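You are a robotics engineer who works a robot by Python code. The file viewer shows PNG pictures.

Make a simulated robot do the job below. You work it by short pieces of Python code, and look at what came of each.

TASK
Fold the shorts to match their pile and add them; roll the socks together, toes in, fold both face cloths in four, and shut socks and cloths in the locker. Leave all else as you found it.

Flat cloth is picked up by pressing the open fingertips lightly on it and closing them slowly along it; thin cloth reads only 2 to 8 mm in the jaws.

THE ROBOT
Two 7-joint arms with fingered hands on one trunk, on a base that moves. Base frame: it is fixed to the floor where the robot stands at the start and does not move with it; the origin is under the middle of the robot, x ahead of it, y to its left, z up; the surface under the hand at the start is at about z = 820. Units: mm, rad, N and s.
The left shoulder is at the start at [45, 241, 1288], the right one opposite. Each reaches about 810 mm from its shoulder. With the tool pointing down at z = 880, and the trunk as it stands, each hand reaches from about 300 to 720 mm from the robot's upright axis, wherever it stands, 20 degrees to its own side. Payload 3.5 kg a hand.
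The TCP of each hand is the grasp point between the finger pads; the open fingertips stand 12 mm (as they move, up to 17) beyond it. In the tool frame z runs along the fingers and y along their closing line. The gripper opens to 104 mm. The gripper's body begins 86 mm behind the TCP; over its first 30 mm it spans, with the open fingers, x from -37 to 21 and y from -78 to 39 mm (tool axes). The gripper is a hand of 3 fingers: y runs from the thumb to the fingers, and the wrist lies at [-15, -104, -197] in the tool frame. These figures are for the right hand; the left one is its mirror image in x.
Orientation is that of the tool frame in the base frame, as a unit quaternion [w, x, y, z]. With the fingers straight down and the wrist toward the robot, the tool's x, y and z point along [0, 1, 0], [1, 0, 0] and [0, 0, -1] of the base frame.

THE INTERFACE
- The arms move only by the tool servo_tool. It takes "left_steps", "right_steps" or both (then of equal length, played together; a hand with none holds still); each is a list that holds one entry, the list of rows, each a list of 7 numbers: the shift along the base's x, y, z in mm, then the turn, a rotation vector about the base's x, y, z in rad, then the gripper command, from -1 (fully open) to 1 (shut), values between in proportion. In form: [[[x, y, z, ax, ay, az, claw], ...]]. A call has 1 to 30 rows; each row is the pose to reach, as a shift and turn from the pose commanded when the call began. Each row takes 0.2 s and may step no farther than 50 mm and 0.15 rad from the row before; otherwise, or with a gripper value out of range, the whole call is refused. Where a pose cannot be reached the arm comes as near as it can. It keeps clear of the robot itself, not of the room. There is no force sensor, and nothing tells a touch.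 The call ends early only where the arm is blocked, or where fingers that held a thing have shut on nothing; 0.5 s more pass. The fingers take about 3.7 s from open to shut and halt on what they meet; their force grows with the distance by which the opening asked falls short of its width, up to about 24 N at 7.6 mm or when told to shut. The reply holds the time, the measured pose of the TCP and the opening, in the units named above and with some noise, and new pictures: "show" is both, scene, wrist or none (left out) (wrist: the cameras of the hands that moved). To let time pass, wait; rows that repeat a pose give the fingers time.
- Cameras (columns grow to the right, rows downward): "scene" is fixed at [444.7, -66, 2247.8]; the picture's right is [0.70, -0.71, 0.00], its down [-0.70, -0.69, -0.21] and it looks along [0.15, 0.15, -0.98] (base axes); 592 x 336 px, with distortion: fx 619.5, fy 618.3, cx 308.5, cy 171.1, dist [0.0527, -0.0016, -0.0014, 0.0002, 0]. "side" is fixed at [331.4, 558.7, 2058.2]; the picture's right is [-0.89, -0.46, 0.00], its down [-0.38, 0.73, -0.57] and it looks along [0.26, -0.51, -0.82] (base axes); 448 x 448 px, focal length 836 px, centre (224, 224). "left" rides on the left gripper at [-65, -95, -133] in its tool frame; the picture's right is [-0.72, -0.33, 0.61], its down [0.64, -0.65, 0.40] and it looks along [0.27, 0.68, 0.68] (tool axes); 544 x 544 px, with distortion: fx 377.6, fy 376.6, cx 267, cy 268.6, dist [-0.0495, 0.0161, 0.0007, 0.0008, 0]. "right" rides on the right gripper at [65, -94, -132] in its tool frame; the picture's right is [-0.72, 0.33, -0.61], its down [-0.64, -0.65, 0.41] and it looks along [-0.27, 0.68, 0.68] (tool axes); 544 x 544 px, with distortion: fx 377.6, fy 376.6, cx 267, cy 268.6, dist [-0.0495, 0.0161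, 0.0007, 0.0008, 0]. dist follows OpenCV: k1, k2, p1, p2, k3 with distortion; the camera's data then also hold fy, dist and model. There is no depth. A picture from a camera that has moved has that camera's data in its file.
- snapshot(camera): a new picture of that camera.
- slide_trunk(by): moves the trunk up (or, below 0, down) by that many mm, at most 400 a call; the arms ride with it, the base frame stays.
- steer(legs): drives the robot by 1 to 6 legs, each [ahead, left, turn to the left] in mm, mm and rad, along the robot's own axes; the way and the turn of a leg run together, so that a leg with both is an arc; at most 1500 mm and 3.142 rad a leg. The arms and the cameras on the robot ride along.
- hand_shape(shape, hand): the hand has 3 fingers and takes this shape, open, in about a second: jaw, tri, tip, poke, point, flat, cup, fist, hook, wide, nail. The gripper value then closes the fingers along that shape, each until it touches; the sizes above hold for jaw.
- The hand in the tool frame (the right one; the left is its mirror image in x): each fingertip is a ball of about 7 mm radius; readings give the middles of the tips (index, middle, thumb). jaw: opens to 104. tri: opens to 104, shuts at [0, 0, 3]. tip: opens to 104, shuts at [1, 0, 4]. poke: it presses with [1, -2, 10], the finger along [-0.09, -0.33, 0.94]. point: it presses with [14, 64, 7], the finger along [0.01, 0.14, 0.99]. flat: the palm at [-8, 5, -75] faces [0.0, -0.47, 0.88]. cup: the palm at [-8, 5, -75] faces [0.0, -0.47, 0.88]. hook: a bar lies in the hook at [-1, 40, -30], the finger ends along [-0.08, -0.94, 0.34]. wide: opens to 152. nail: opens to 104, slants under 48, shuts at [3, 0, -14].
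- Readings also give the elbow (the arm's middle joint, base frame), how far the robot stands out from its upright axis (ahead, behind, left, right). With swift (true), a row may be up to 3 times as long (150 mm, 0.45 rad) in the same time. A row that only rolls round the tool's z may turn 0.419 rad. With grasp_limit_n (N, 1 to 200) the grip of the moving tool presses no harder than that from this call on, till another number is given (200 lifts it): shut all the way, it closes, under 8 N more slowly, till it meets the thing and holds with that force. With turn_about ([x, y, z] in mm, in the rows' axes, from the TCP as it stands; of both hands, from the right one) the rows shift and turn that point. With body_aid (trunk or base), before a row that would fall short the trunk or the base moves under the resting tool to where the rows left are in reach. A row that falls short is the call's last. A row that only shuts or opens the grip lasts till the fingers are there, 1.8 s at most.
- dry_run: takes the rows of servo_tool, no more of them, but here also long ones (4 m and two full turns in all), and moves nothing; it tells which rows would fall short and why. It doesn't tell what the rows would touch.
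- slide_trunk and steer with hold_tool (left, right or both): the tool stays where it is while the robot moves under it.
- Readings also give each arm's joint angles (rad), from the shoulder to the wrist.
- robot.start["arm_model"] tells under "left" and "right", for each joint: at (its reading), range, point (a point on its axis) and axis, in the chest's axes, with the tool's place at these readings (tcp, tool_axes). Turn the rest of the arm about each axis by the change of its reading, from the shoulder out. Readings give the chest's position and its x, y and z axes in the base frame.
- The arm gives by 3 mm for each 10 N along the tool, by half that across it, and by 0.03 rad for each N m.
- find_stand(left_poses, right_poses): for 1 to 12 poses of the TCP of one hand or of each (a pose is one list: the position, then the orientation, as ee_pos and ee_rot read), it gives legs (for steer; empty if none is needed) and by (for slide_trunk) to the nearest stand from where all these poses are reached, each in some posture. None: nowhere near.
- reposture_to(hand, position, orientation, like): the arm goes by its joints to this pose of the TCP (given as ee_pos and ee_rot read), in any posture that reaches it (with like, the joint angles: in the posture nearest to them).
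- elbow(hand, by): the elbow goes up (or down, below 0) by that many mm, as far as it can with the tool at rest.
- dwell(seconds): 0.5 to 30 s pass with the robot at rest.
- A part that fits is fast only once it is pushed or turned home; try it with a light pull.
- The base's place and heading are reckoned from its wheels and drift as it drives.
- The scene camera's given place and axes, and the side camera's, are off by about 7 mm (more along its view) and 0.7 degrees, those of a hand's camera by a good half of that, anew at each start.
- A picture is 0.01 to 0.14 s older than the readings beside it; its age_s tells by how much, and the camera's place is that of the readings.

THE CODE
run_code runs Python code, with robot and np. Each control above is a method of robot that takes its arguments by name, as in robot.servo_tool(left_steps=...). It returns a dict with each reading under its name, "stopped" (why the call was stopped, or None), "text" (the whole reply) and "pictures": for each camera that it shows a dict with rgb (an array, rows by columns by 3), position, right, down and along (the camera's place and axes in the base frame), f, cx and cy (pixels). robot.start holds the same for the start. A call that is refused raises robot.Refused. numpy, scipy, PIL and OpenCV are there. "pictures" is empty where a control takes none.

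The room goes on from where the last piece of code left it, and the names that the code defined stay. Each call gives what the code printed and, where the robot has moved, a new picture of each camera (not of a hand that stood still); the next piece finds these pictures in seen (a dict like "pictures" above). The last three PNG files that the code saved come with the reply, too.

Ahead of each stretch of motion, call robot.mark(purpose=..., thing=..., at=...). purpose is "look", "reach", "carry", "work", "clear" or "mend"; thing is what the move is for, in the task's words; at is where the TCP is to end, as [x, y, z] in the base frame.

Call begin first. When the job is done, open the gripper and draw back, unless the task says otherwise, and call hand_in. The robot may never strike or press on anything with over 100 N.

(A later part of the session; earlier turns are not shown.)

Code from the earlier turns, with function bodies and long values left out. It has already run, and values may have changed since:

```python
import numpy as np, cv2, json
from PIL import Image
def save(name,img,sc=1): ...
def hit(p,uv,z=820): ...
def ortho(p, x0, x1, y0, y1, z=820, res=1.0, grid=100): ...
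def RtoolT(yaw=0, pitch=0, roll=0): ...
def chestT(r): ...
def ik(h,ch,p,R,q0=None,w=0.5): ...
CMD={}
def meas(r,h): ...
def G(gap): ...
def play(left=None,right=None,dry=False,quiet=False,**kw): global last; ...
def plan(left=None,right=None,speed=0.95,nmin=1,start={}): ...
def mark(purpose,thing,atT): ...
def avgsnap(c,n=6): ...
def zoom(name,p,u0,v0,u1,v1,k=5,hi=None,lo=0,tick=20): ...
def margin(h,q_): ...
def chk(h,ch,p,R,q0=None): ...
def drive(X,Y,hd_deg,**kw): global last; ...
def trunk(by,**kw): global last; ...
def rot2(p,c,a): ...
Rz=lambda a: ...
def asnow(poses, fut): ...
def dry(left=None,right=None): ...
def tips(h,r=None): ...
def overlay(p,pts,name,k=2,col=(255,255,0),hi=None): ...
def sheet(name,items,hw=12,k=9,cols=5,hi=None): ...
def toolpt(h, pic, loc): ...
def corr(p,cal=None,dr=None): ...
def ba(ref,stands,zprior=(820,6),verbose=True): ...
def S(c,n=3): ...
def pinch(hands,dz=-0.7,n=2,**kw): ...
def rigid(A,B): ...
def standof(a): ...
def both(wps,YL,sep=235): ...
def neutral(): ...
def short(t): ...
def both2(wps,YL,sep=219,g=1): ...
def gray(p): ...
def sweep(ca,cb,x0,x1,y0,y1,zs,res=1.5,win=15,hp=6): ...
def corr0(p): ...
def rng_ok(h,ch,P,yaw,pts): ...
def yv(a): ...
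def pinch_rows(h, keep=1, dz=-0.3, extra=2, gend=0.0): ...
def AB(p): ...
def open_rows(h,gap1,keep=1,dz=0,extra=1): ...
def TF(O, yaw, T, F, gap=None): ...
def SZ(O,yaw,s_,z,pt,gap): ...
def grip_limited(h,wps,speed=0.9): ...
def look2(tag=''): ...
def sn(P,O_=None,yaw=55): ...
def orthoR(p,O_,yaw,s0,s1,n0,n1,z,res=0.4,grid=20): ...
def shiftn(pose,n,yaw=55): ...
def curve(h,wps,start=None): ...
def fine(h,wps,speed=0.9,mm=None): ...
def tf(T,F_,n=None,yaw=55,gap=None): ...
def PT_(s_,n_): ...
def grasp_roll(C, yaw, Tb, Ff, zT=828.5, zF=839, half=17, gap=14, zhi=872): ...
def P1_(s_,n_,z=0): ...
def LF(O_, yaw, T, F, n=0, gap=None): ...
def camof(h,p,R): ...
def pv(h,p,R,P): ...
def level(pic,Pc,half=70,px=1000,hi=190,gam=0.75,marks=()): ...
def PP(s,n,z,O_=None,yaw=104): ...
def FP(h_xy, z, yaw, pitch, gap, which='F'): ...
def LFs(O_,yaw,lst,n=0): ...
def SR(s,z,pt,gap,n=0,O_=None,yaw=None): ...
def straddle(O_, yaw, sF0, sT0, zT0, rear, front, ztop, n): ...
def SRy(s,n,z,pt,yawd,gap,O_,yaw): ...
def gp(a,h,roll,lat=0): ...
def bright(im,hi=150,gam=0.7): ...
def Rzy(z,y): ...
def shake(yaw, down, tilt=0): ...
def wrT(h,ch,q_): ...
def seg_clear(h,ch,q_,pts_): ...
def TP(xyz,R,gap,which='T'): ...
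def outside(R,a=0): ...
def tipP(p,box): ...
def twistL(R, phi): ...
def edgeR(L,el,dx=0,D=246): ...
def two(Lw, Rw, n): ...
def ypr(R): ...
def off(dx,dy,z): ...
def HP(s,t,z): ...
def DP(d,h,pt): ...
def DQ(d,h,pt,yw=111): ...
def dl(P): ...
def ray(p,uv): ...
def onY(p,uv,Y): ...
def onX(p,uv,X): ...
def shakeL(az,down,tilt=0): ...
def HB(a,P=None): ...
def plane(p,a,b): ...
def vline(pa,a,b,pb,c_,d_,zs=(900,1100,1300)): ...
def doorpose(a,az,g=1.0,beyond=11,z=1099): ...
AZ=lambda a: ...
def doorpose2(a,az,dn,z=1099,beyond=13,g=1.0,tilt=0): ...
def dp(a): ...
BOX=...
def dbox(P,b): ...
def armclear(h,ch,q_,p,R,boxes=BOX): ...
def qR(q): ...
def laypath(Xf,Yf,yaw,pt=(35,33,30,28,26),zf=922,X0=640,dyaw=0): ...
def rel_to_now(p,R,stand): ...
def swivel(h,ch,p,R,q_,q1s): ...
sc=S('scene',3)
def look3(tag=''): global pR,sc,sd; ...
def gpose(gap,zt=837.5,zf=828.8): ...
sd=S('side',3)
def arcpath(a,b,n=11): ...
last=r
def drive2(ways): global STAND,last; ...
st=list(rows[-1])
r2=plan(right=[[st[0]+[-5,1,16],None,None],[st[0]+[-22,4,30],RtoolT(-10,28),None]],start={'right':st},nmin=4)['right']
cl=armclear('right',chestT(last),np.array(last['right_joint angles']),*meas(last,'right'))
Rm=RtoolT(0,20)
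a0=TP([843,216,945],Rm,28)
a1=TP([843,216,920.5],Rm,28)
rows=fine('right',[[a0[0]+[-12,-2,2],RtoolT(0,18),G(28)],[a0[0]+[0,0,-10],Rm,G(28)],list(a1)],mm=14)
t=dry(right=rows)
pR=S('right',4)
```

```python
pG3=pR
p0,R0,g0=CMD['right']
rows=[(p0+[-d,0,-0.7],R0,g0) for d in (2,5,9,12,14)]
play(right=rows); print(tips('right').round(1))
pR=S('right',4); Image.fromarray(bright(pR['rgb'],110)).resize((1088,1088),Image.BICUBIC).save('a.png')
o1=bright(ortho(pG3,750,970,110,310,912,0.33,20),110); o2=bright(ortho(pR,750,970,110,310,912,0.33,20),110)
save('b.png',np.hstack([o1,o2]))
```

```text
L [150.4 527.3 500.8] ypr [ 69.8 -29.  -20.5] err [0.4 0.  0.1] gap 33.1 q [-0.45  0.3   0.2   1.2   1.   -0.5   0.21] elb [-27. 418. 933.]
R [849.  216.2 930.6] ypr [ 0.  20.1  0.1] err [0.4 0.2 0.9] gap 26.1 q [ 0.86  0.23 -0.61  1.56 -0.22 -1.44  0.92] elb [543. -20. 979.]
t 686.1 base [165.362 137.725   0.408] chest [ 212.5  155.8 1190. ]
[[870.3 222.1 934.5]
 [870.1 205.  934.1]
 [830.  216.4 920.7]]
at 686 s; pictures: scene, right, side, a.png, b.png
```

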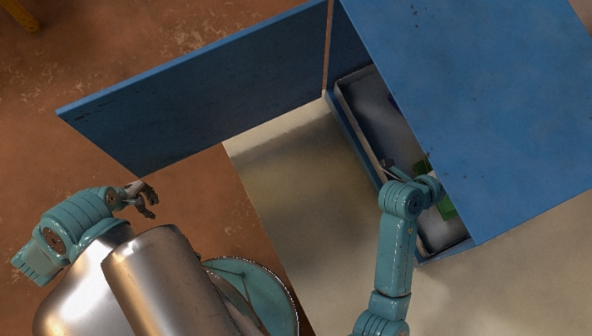

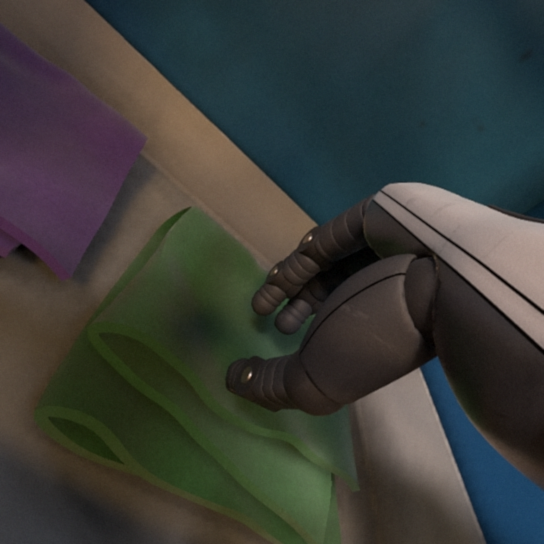

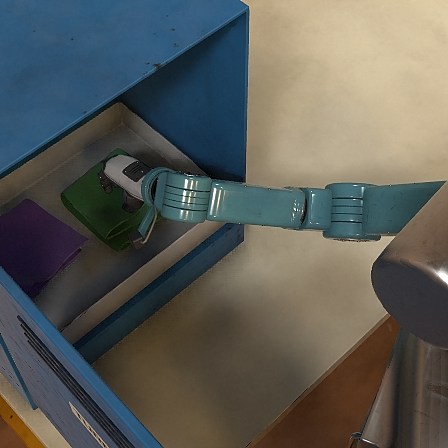

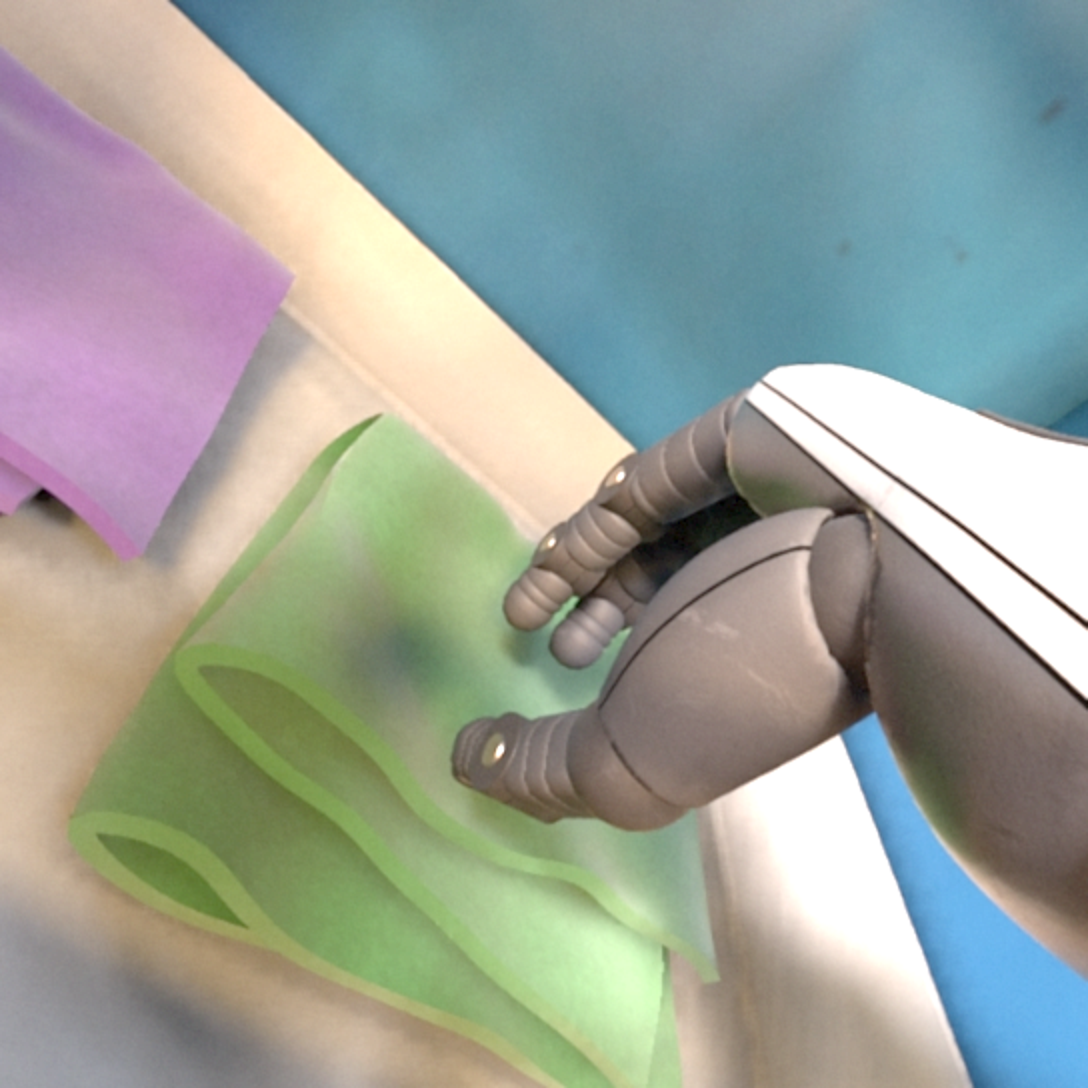

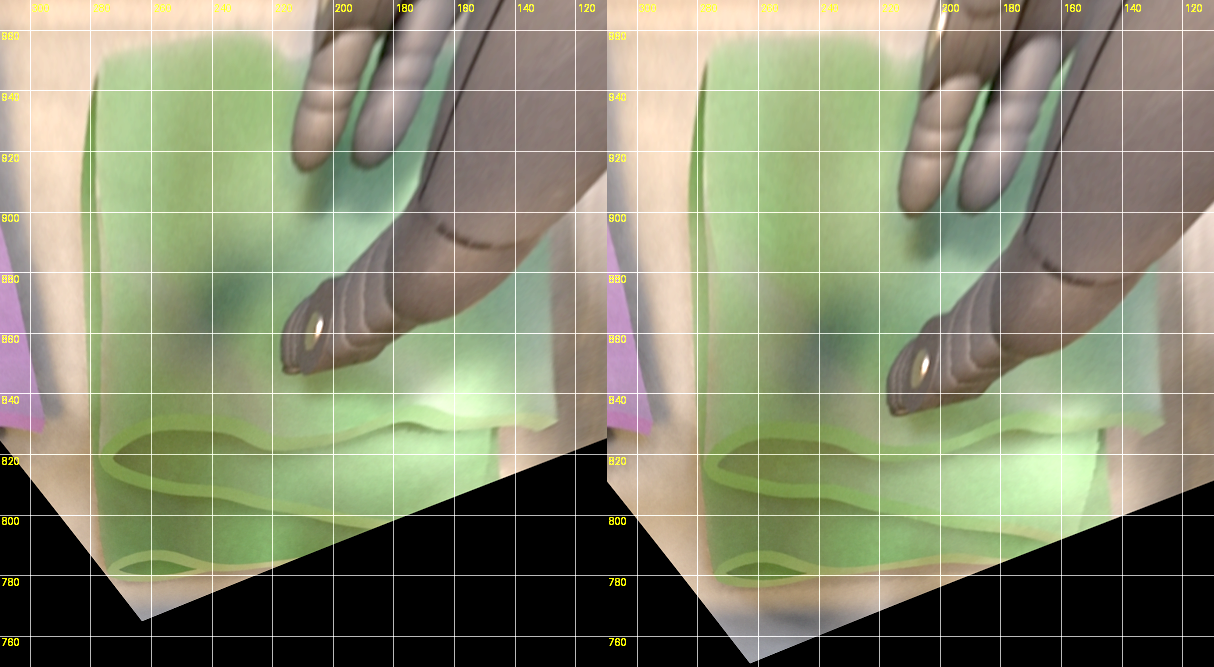

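```python
Rm=RtoolT(0,8)
a1=TP([797,228,915.5],Rm,31)
p0,R0,g0=CMD['right']
rows=fine('right',[[p0+[-4,2,18],RtoolT(0,17),G(31)],[a1[0]+[2,0,20],Rm,G(31)],list(a1)],mm=10); t=dry(right=rows); assert 'short' not in t,t
play(right=rows); print(tips('right').round(1))
print(armclear('right',chestT(last),np.array(last['right_joint angles']),*meas(last,'right')))
pR=S('right',4); Image.fromarray(bright(pR['rgb'],110)).resize((1088,1088),Image.BICUBIC).save('a.png')
save('b.png',bright(ortho(pR,750,970,110,310,910,0.25,20),110))
```

```text
L [150.4 527.3 500.8] ypr [ 69.8 -29.  -20.5] err [0.4 0.  0.1] gap 33.1 q [-0.45  0.3   0.2   1.2   0.99 -0.5   0.21] elb [-28. 417. 933.]
R [819.8 228.  921.9] ypr [ 0.1  8.  -0. ] err [0.1 0.  0.6] gap 29.6 q [ 0.94  0.21 -0.62  1.52 -0.04 -1.61  0.9 ] elb [555.  -7. 994.]
t 689.2 base [165.362 137.725   0.408] chest [ 212.7  155.9 1189.6]
[[842.4 233.5 921. ]
 [842.  217.2 921.2]
 [797.5 228.2 916.6]]
([(27, 'fore', 'Rwall'), (37, 'thumb', 'rim')], array([555.,  -8., 994.]), array([ 689.,  213., 1102.]))
at 689 s; pictures: scene, right, side, a.png, b.png
```

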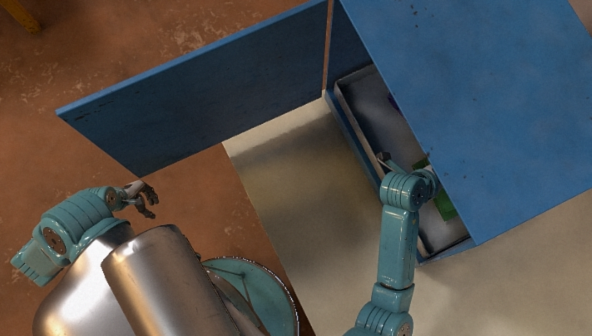

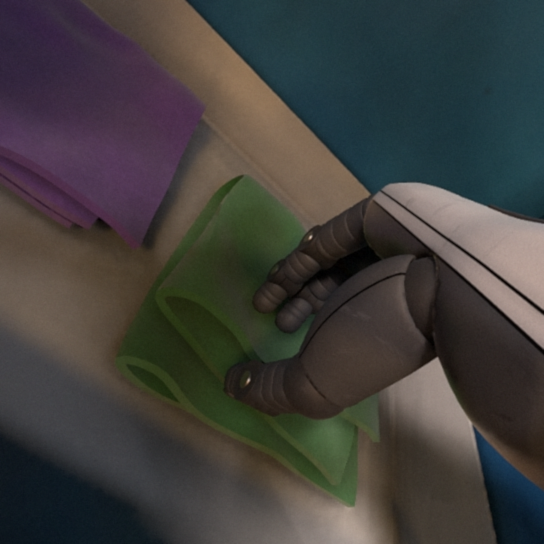

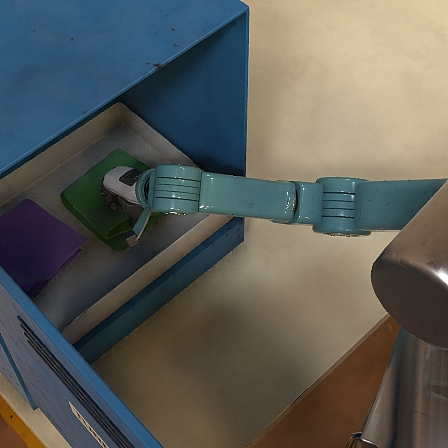

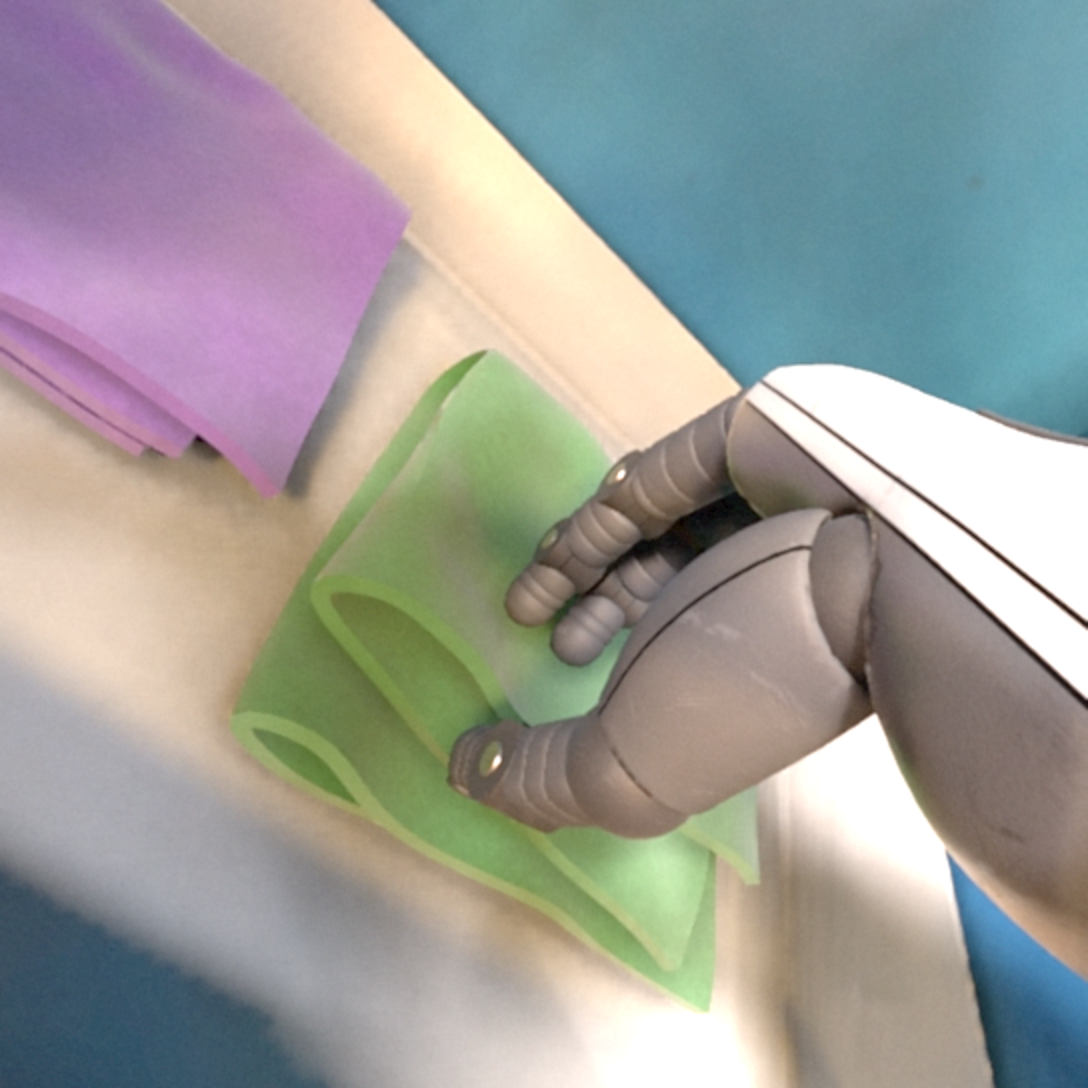

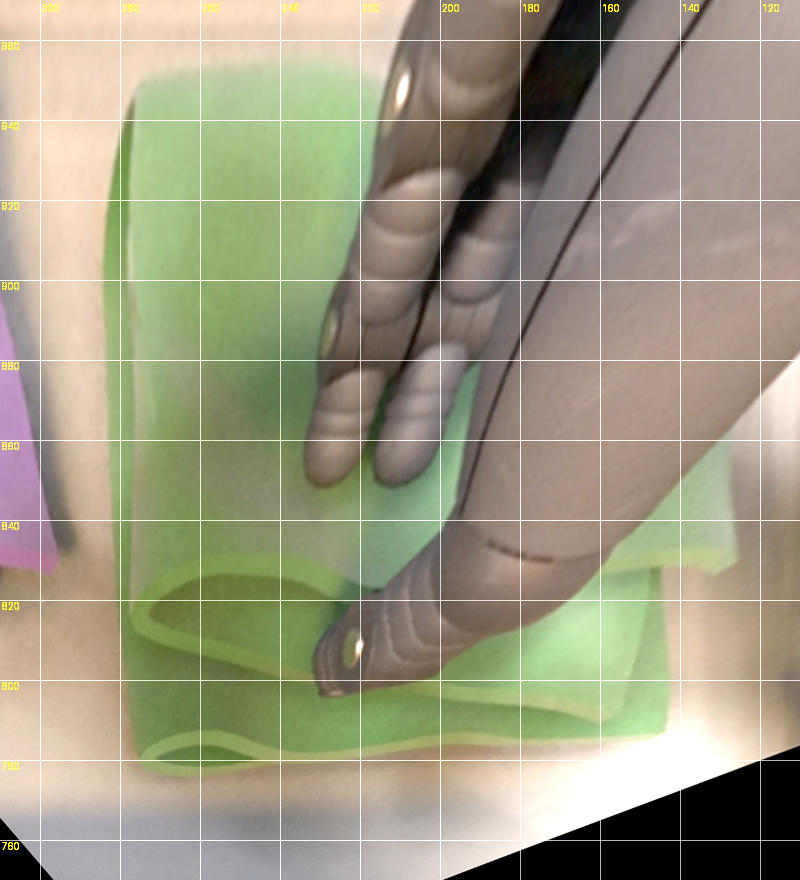

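```python
rows=pinch_rows('right',keep=0,dz=-1.5,extra=3)
play(right=rows); print(tips('right').round(1))
p0,R0,g0=CMD['right']
rows=[(p0+[-dx,0,dz],R0,1.0) for dx,dz in ((0,4),(1,9),(3,14),(5,18))]
play(right=rows)
pR=S('right',4); Image.fromarray(bright(pR['rgb'],110)).resize((1088,1088),Image.BICUBIC).save('a.png')
zoom('b.png',S('side',6),50,130,200,270,7,100)
```

```text
L [150.4 527.4 500.7] ypr [ 69.8 -29.  -20.5] err [0.4 0.1 0. ] gap 33.1 q [-0.45  0.3   0.2   1.2   0.99 -0.5   0.21] elb [-28. 417. 933.]
R [819.8 228.2 921. ] ypr [ 0.1  8.1 -0. ] err [0.  0.2 1.2] gap 6.6 q [ 0.93  0.21 -0.62  1.52 -0.04 -1.61  0.9 ] elb [555.  -7. 994.]
t 691.5 base [165.362 137.725   0.408] chest [ 212.6  156.  1189.6]
[[830.8 229.5 918.5]
 [828.3 217.7 918.9]
 [816.  228.1 920.4]]
L [150.4 527.3 500.8] ypr [ 69.8 -29.  -20.5] err [0.4 0.  0.1] gap 33.1 q [-0.45  0.3   0.2   1.2   0.99 -0.5   0.21] elb [-28. 417. 933.]
R [815.  227.8 938.1] ypr [ 0.1  8.  -0. ] err [ 0.3 -0.2  0.3] gap 6.2 q [ 0.95  0.2  -0.61  1.56 -0.03 -1.66  0.89] elb [557.  -6. 998.]
t 692.8 base [165.362 137.725   0.408] chest [ 212.7  155.9 1189.6]
at 693 s; pictures: scene, right, side, a.png, b.png
```

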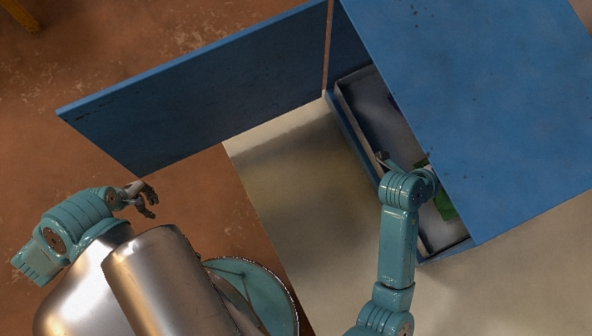

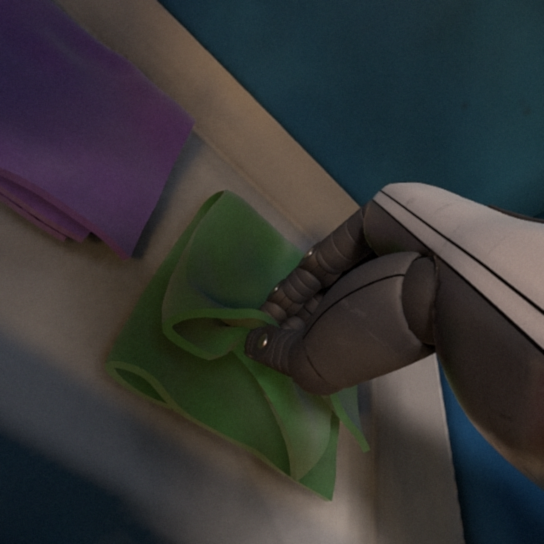

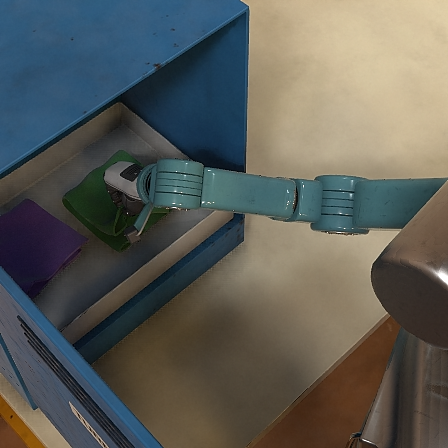

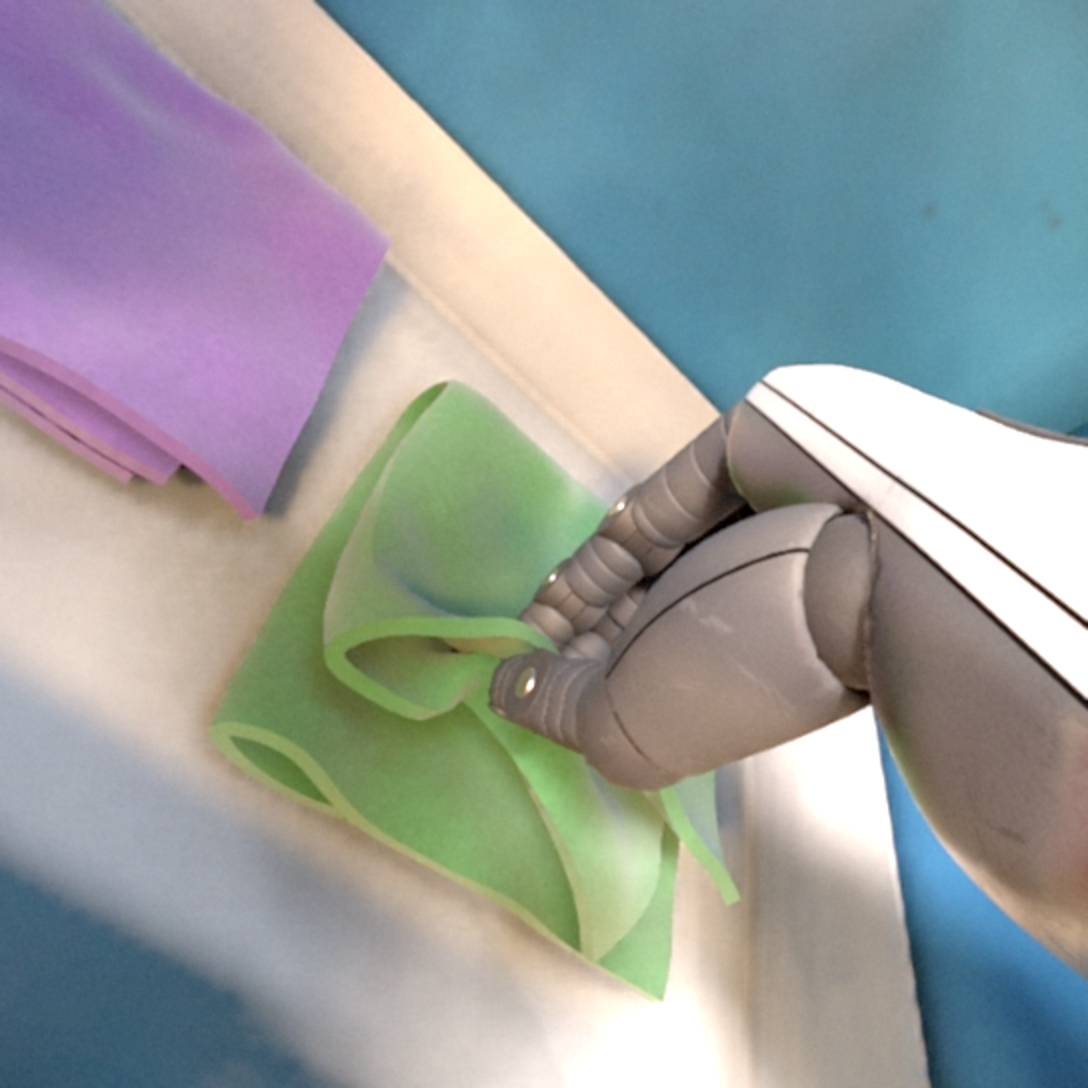

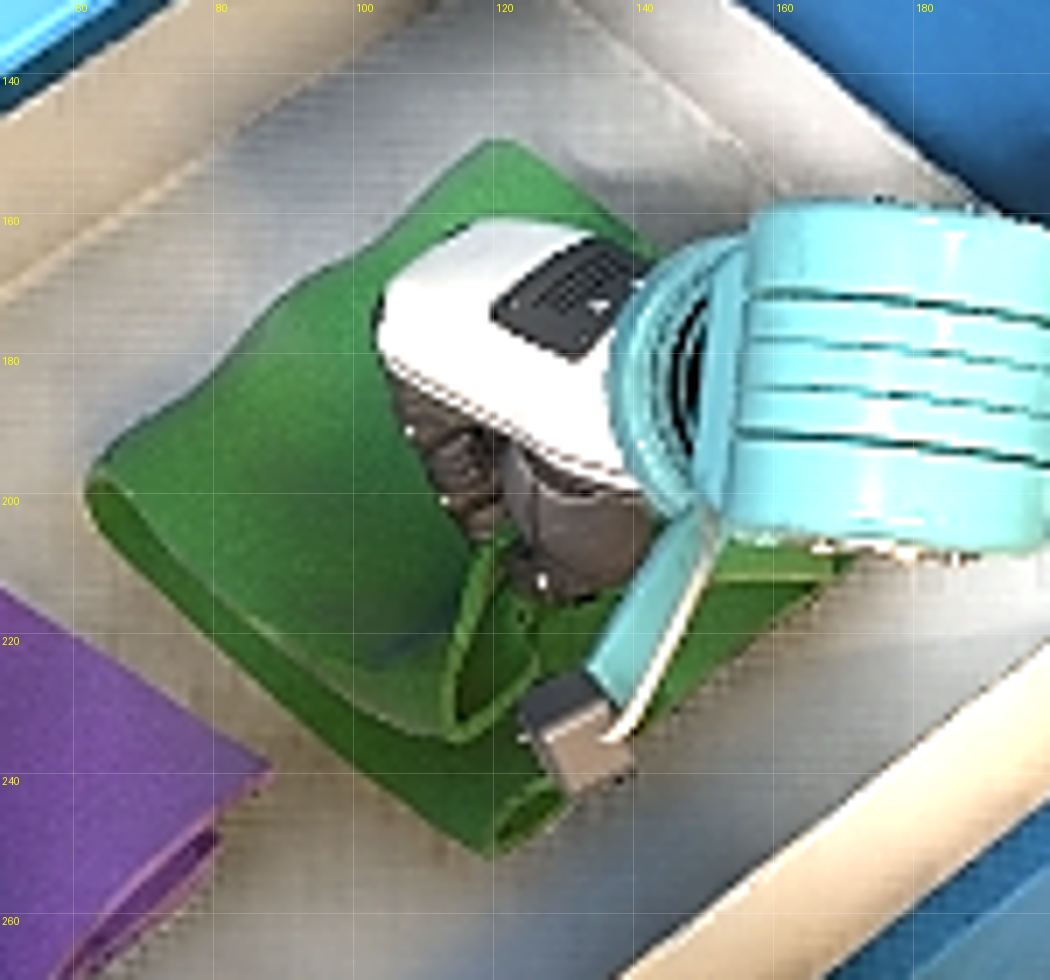

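```python
p0,R0,g0=CMD['right']
rows=fine('right',[[[806,228,935],RtoolT(0,6),1.0],[[797,228,927],RtoolT(0,3),1.0]],mm=4)
play(right=rows); print(armclear('right',chestT(last),np.array(last['right_joint angles']),*meas(last,'right')))
pR=S('right',4); Image.fromarray(bright(pR['rgb'],110)).resize((1088,1088),Image.BICUBIC).save('a.png')
save('b.png',bright(ortho(pR,750,970,110,310,910,0.25,20),110))
```

```text
L [150.5 527.3 500.8] ypr [ 69.8 -29.  -20.5] err [0.5 0.1 0.1] gap 33.1 q [-0.45  0.3   0.2   1.2   0.99 -0.5   0.21] elb [-28. 417. 933.]
R [796.8 228.6 927.6] ypr [ 0.3  3.  -0.2] err [-0.2  0.6  0.6] gap 6.2 q [ 0.97  0.22 -0.65  1.56  0.07 -1.72  0.93] elb [ 562.  -10. 1002.]
t 694.5 base [165.362 137.725   0.408] chest [ 212.7  155.9 1189.6]
([(26, 'thumb', 'rim'), (29, 'fore', 'Rwall')], array([ 562.,   -9., 1002.]), array([ 682.,  214., 1120.]))
at 695 s; pictures: scene, right, side, a.png, b.png
```

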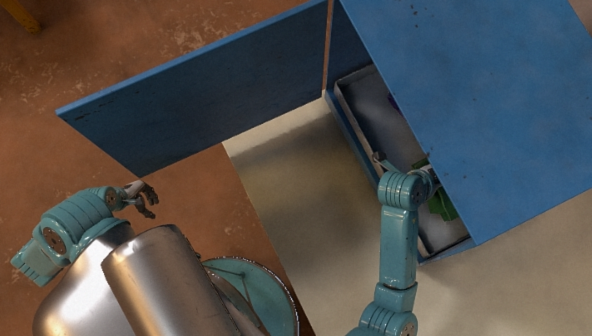

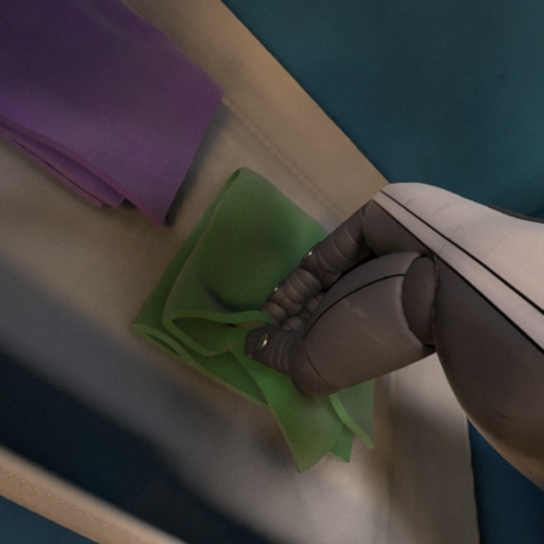

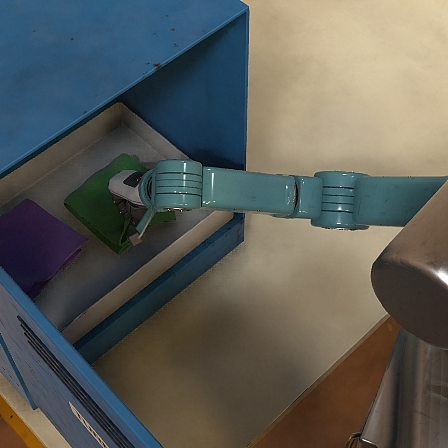

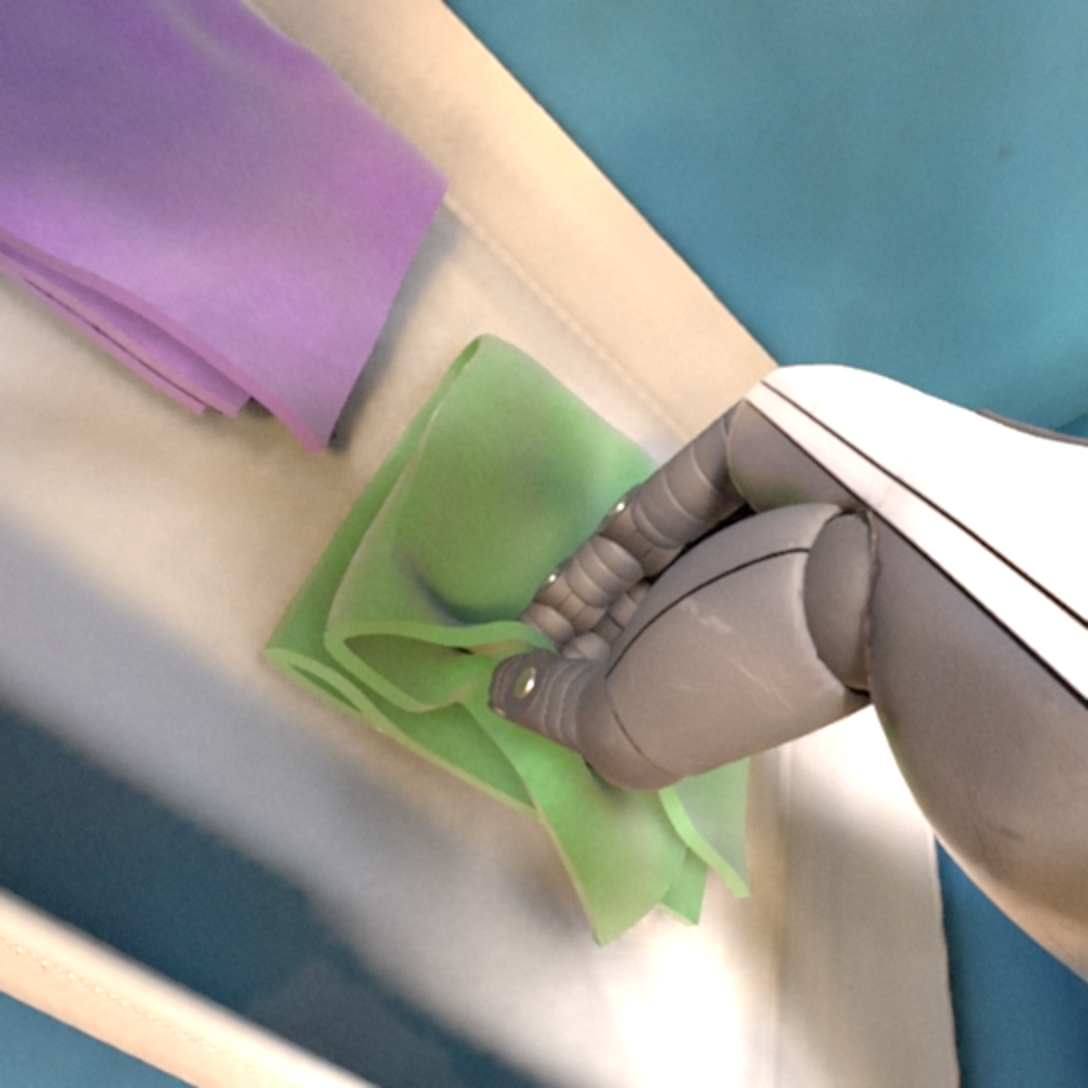

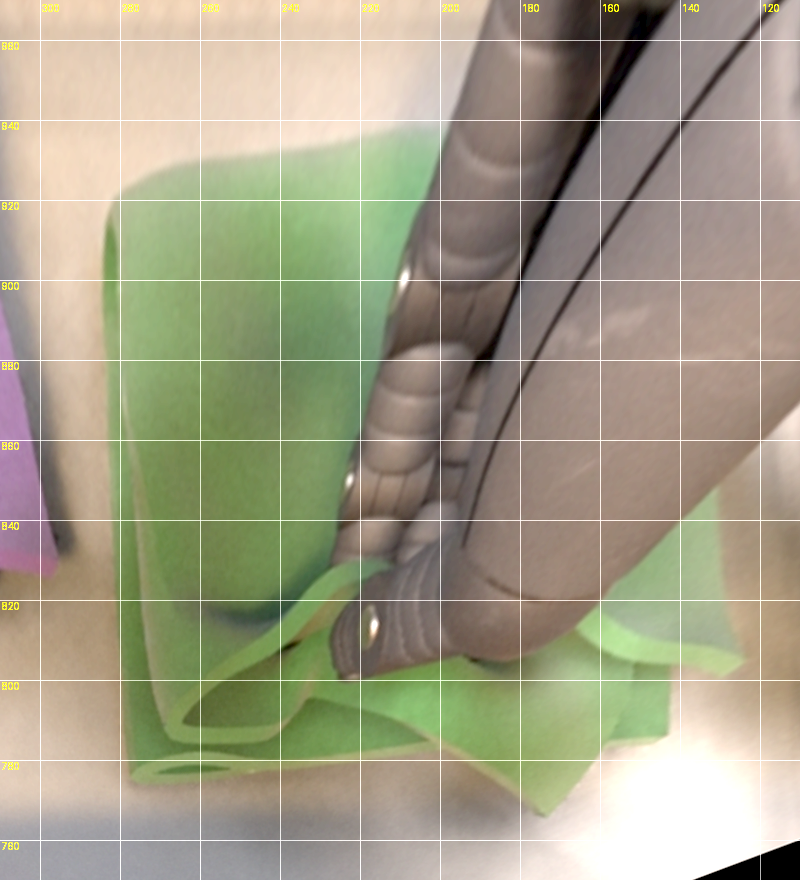

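```python
mark('clear','green face cloth',[800,228,975])
rows=open_rows('right',24,keep=0.0,dz=4,extra=2)
st=list(rows[-1])
r2=plan(right=[[st[0]+[1,0,18],None,None],[st[0]+[0,2,45],RtoolT(0,10),None]],start={'right':st},nmin=4)['right']
t=dry(right=rows+r2); assert 'short' not in t,t
play(right=rows+r2); print(armclear('right',chestT(last),np.array(last['right_joint angles']),*meas(last,'right')))
pR=S('right',6); Image.fromarray(bright(pR['rgb'],110)).resize((1088,1088),Image.BICUBIC).save('a.png')
save('b.png',bright(ortho(pR,740,990,100,480,910,0.35,20),110)); zoom('c.png',S('side',6),0,130,200,310,5.5,100)
```

```text
L [150.4 527.3 500.7] ypr [ 69.8 -29.  -20.5] err [0.4 0.  0. ] gap 33.1 q [-0.45  0.3   0.2   1.2   0.99 -0.5   0.21] elb [-28. 417. 933.]
R [796.8 230.  976.3] ypr [ 0.1 10.2  0.1] err [-0.2 -0.   0.3] gap 23.0 q [ 1.    0.23 -0.67  1.68  0.   -1.78  0.93] elb [ 568.  -10. 1010.]
t 698.3 base [165.362 137.725   0.408] chest [ 212.7  156.  1189.6]
([(39, 'fore', 'Rwall'), (57, 'thumb', 'rim')], array([ 568.,  -10., 1011.]), array([ 659.,  214., 1152.]))
at 698 s; pictures: scene, right, side, a.png, b.png, c.png
```

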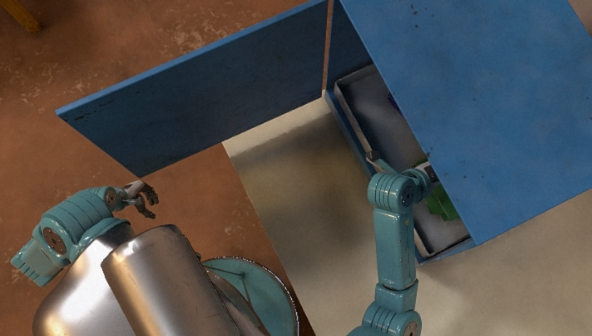

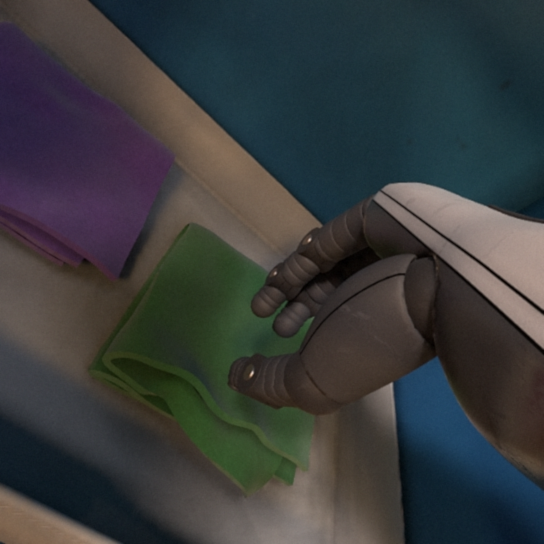

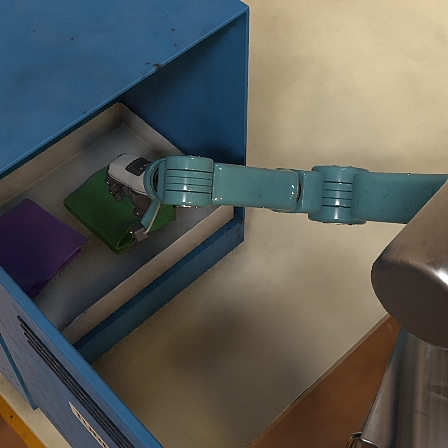

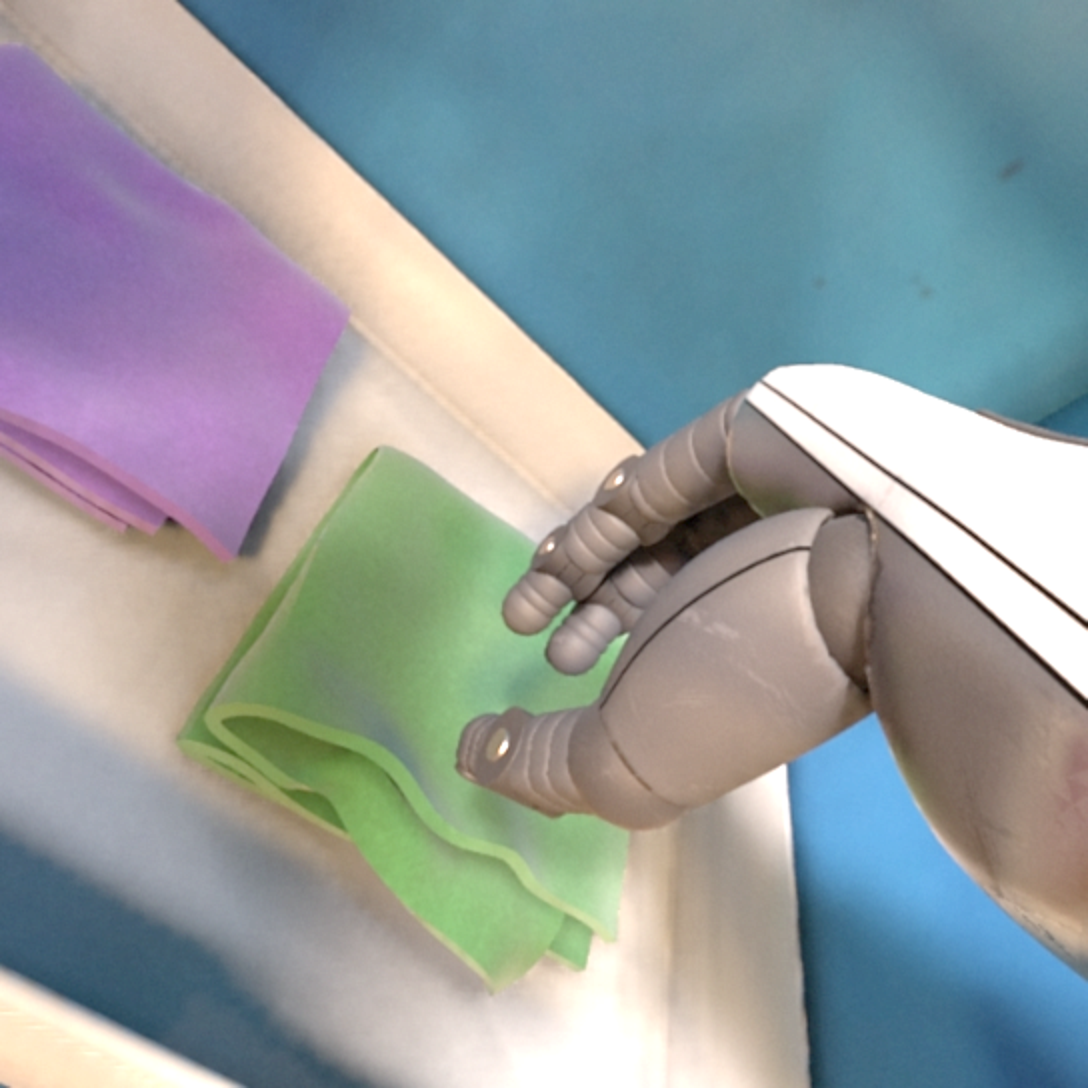

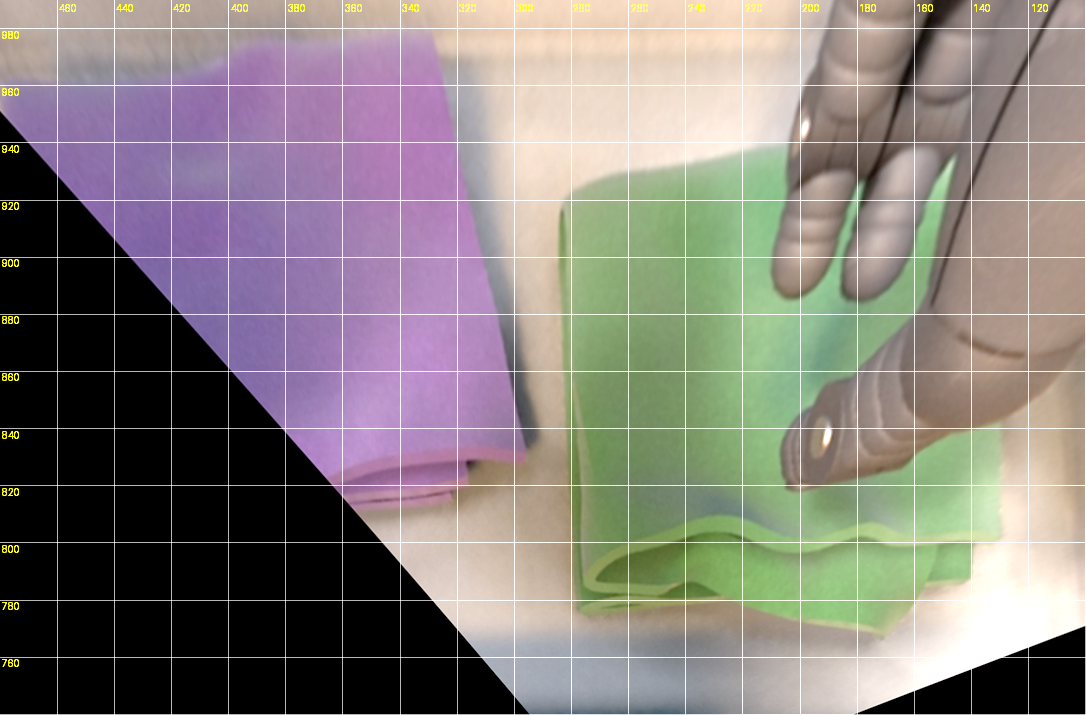

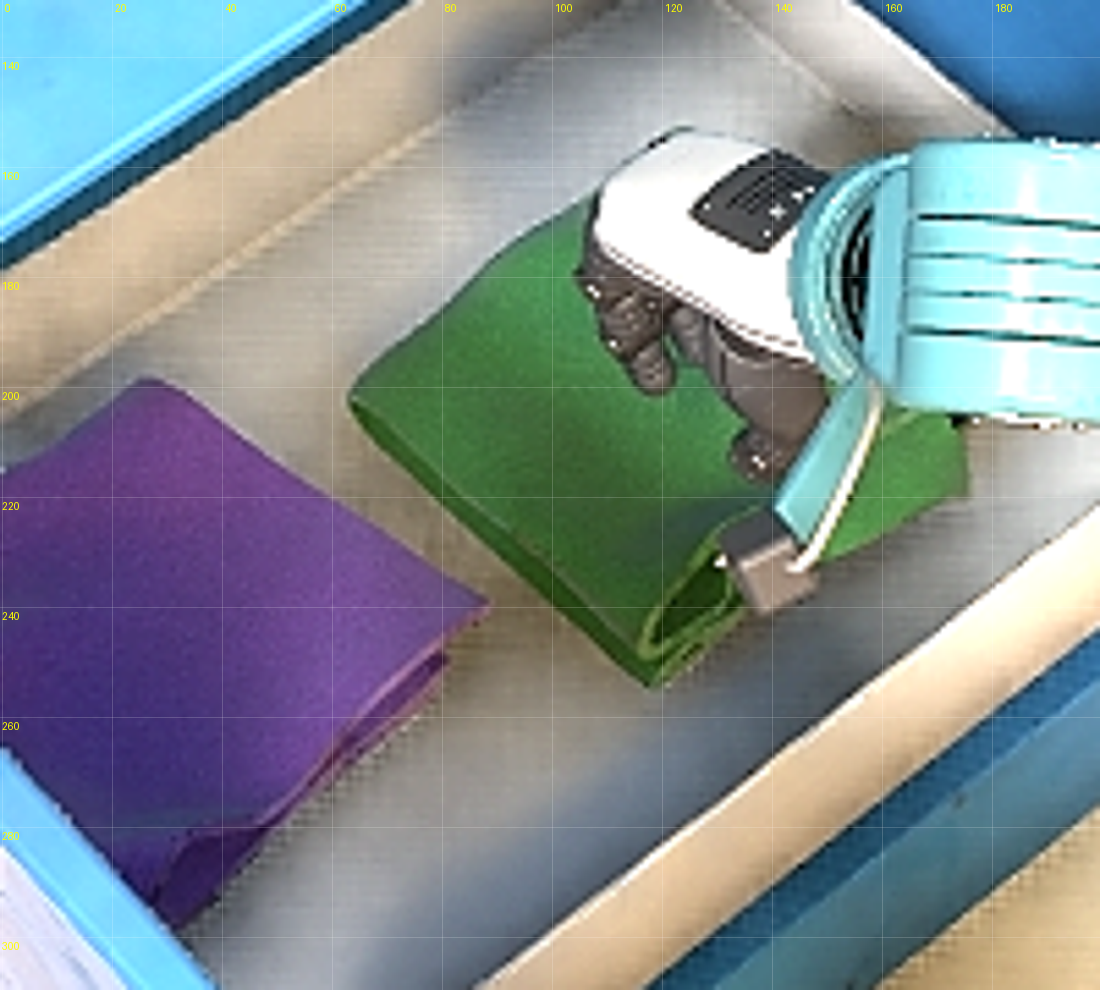

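```python
pG4=pR
sc8=S('scene',8); zoom('a.png',sc8,415,175,470,235,16,110); zoom('b.png',pR,160,380,340,510,6,110)
for n,uv in [('L2',(247,496)),('L34',(292,484)),('L1',(306,469))]:
    print(n,[hit(pR,uv,z).round() for z in (903,908,914)])
for n,uv in [('P L4',(62,266)),('P L3',(77,267)),('P L2?',(84,261)),('P L1',(117,279))]: print(n,hit(pR,uv,907).round())
```

```text
L2 [array([771., 165., 903.]), array([768., 169., 908.]), array([765., 173., 914.])]
L34 [array([792., 134., 903.]), array([789., 139., 908.]), array([786., 144., 914.])]
L1 [array([807., 125., 903.]), array([803., 129., 908.]), array([799., 135., 914.])]
P L4 [818. 322. 907.]
P L3 [823. 316. 907.]
P L2? [829. 316. 907.]
P L1 [834. 296. 907.]
at 698 s; pictures: a.png, b.png
```

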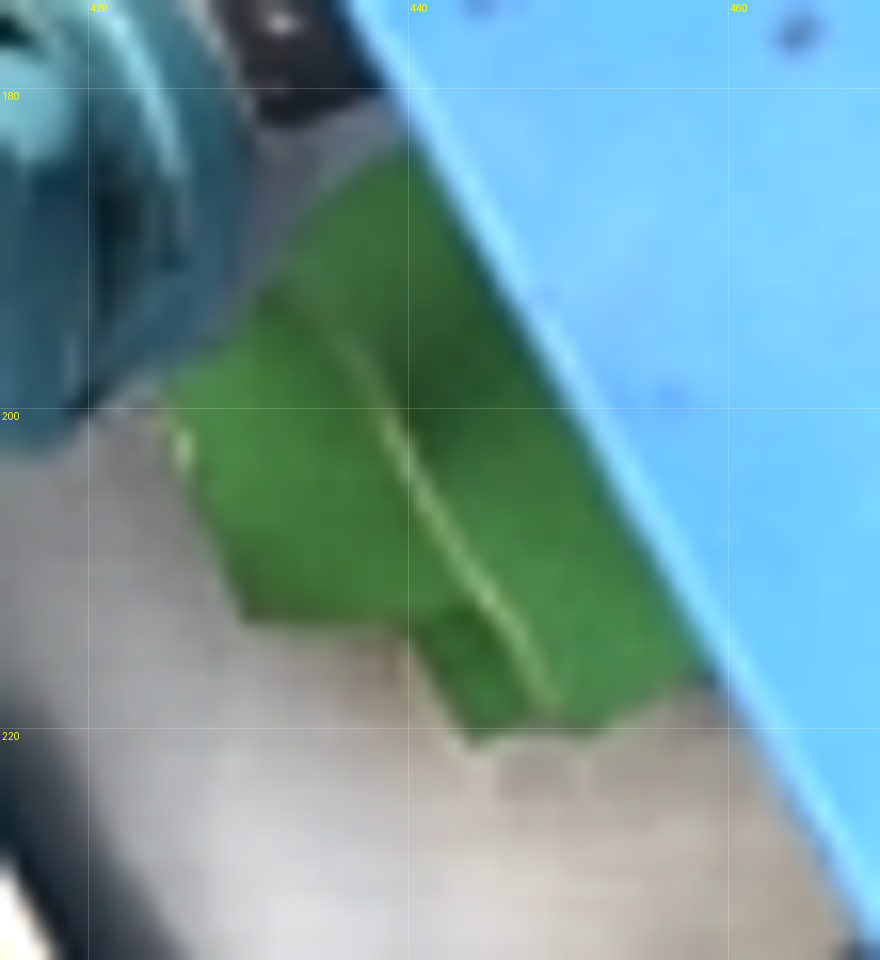

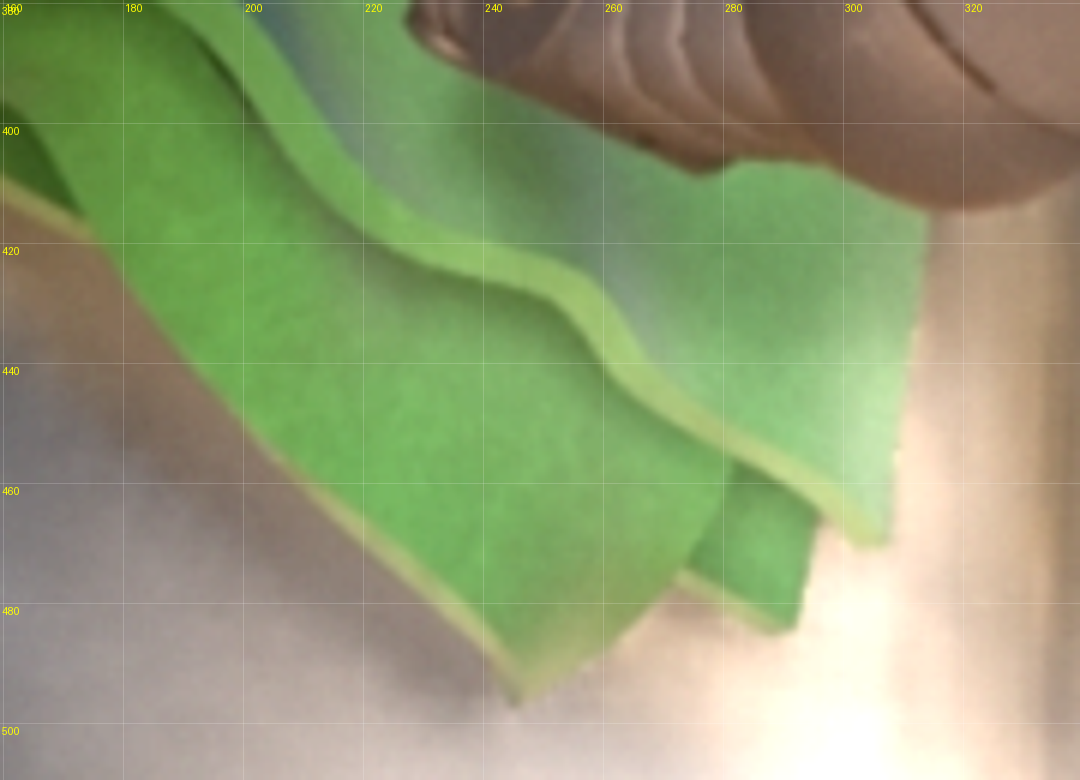

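```python
ch=chestT(last); q_=np.array(last['right_joint angles'])
for yaw,pt in [(-30,8),(-38,8),(-45,8),(-38,14)]:
    R=RtoolT(yaw,pt); u=R[:,1].copy(); u[2]=0; u/=np.linalg.norm(u)
    F=np.array([787,168,917.]); p,R,g=TP(F,R,28,'F')
    qq,e=ik('right',ch,p,R,q_); 
    th=p+R@np.array([0,-21.8,2.6])
    pts_=[p+R@np.array(v) for v in ([0,-36,-25],[0,-50,-55],[0,-60,-85])]
    print(yaw,pt,'e',round(e),qq.round(2),*armclear('right',ch,qq,p,R),'thumb',th.round(),[round(dbox(v,BOX['rim'])) for v in pts_])
    pl_=plan(right=[[p+[0,0,30],R,g],[p,R,g]],nmin=8); print('   ',dry(**pl_)[:120])
```

```text
-30 8 e 0 [ 0.8   0.04 -0.51  1.63 -0.47 -1.98  1.12] [(-3, 'thumb', 'rim'), (15, 'palm', 'rim')] [514.  25. 964.] [ 647.  231. 1098.] thumb [750. 189. 912.] [20, 15, 42]
    every row is in reach
-38 8 e 0 [ 0.81 -0.08 -0.41  1.52 -0.65 -1.98  1.14] [(1, 'thumb', 'rim'), (17, 'palm', 'rim')] [502.  58. 968.] [ 658.  250. 1098.] thumb [753. 194. 912.] [25, 18, 42]
    every row is in reach
-45 8 e 0 [ 0.84 -0.17 -0.34  1.42 -0.77 -1.98  1.19] [(6, 'thumb', 'rim'), (19, 'palm', 'rim')] [496.  81. 977.] [ 669.  265. 1098.] thumb [757. 198. 912.] [30, 22, 43]
    every row is in reach
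-38 14 e 0 [ 0.8  -0.04 -0.52  1.52 -0.67 -1.98  1.21] [(-7, 'thumb', 'rim'), (8, 'palm', 'rim')] [503.  49. 965.] [ 643.  261. 1081.] thumb [754. 194. 908.] [24, 9, 32]
    every row is in reach
at 698 s; pictures: scene, side
```

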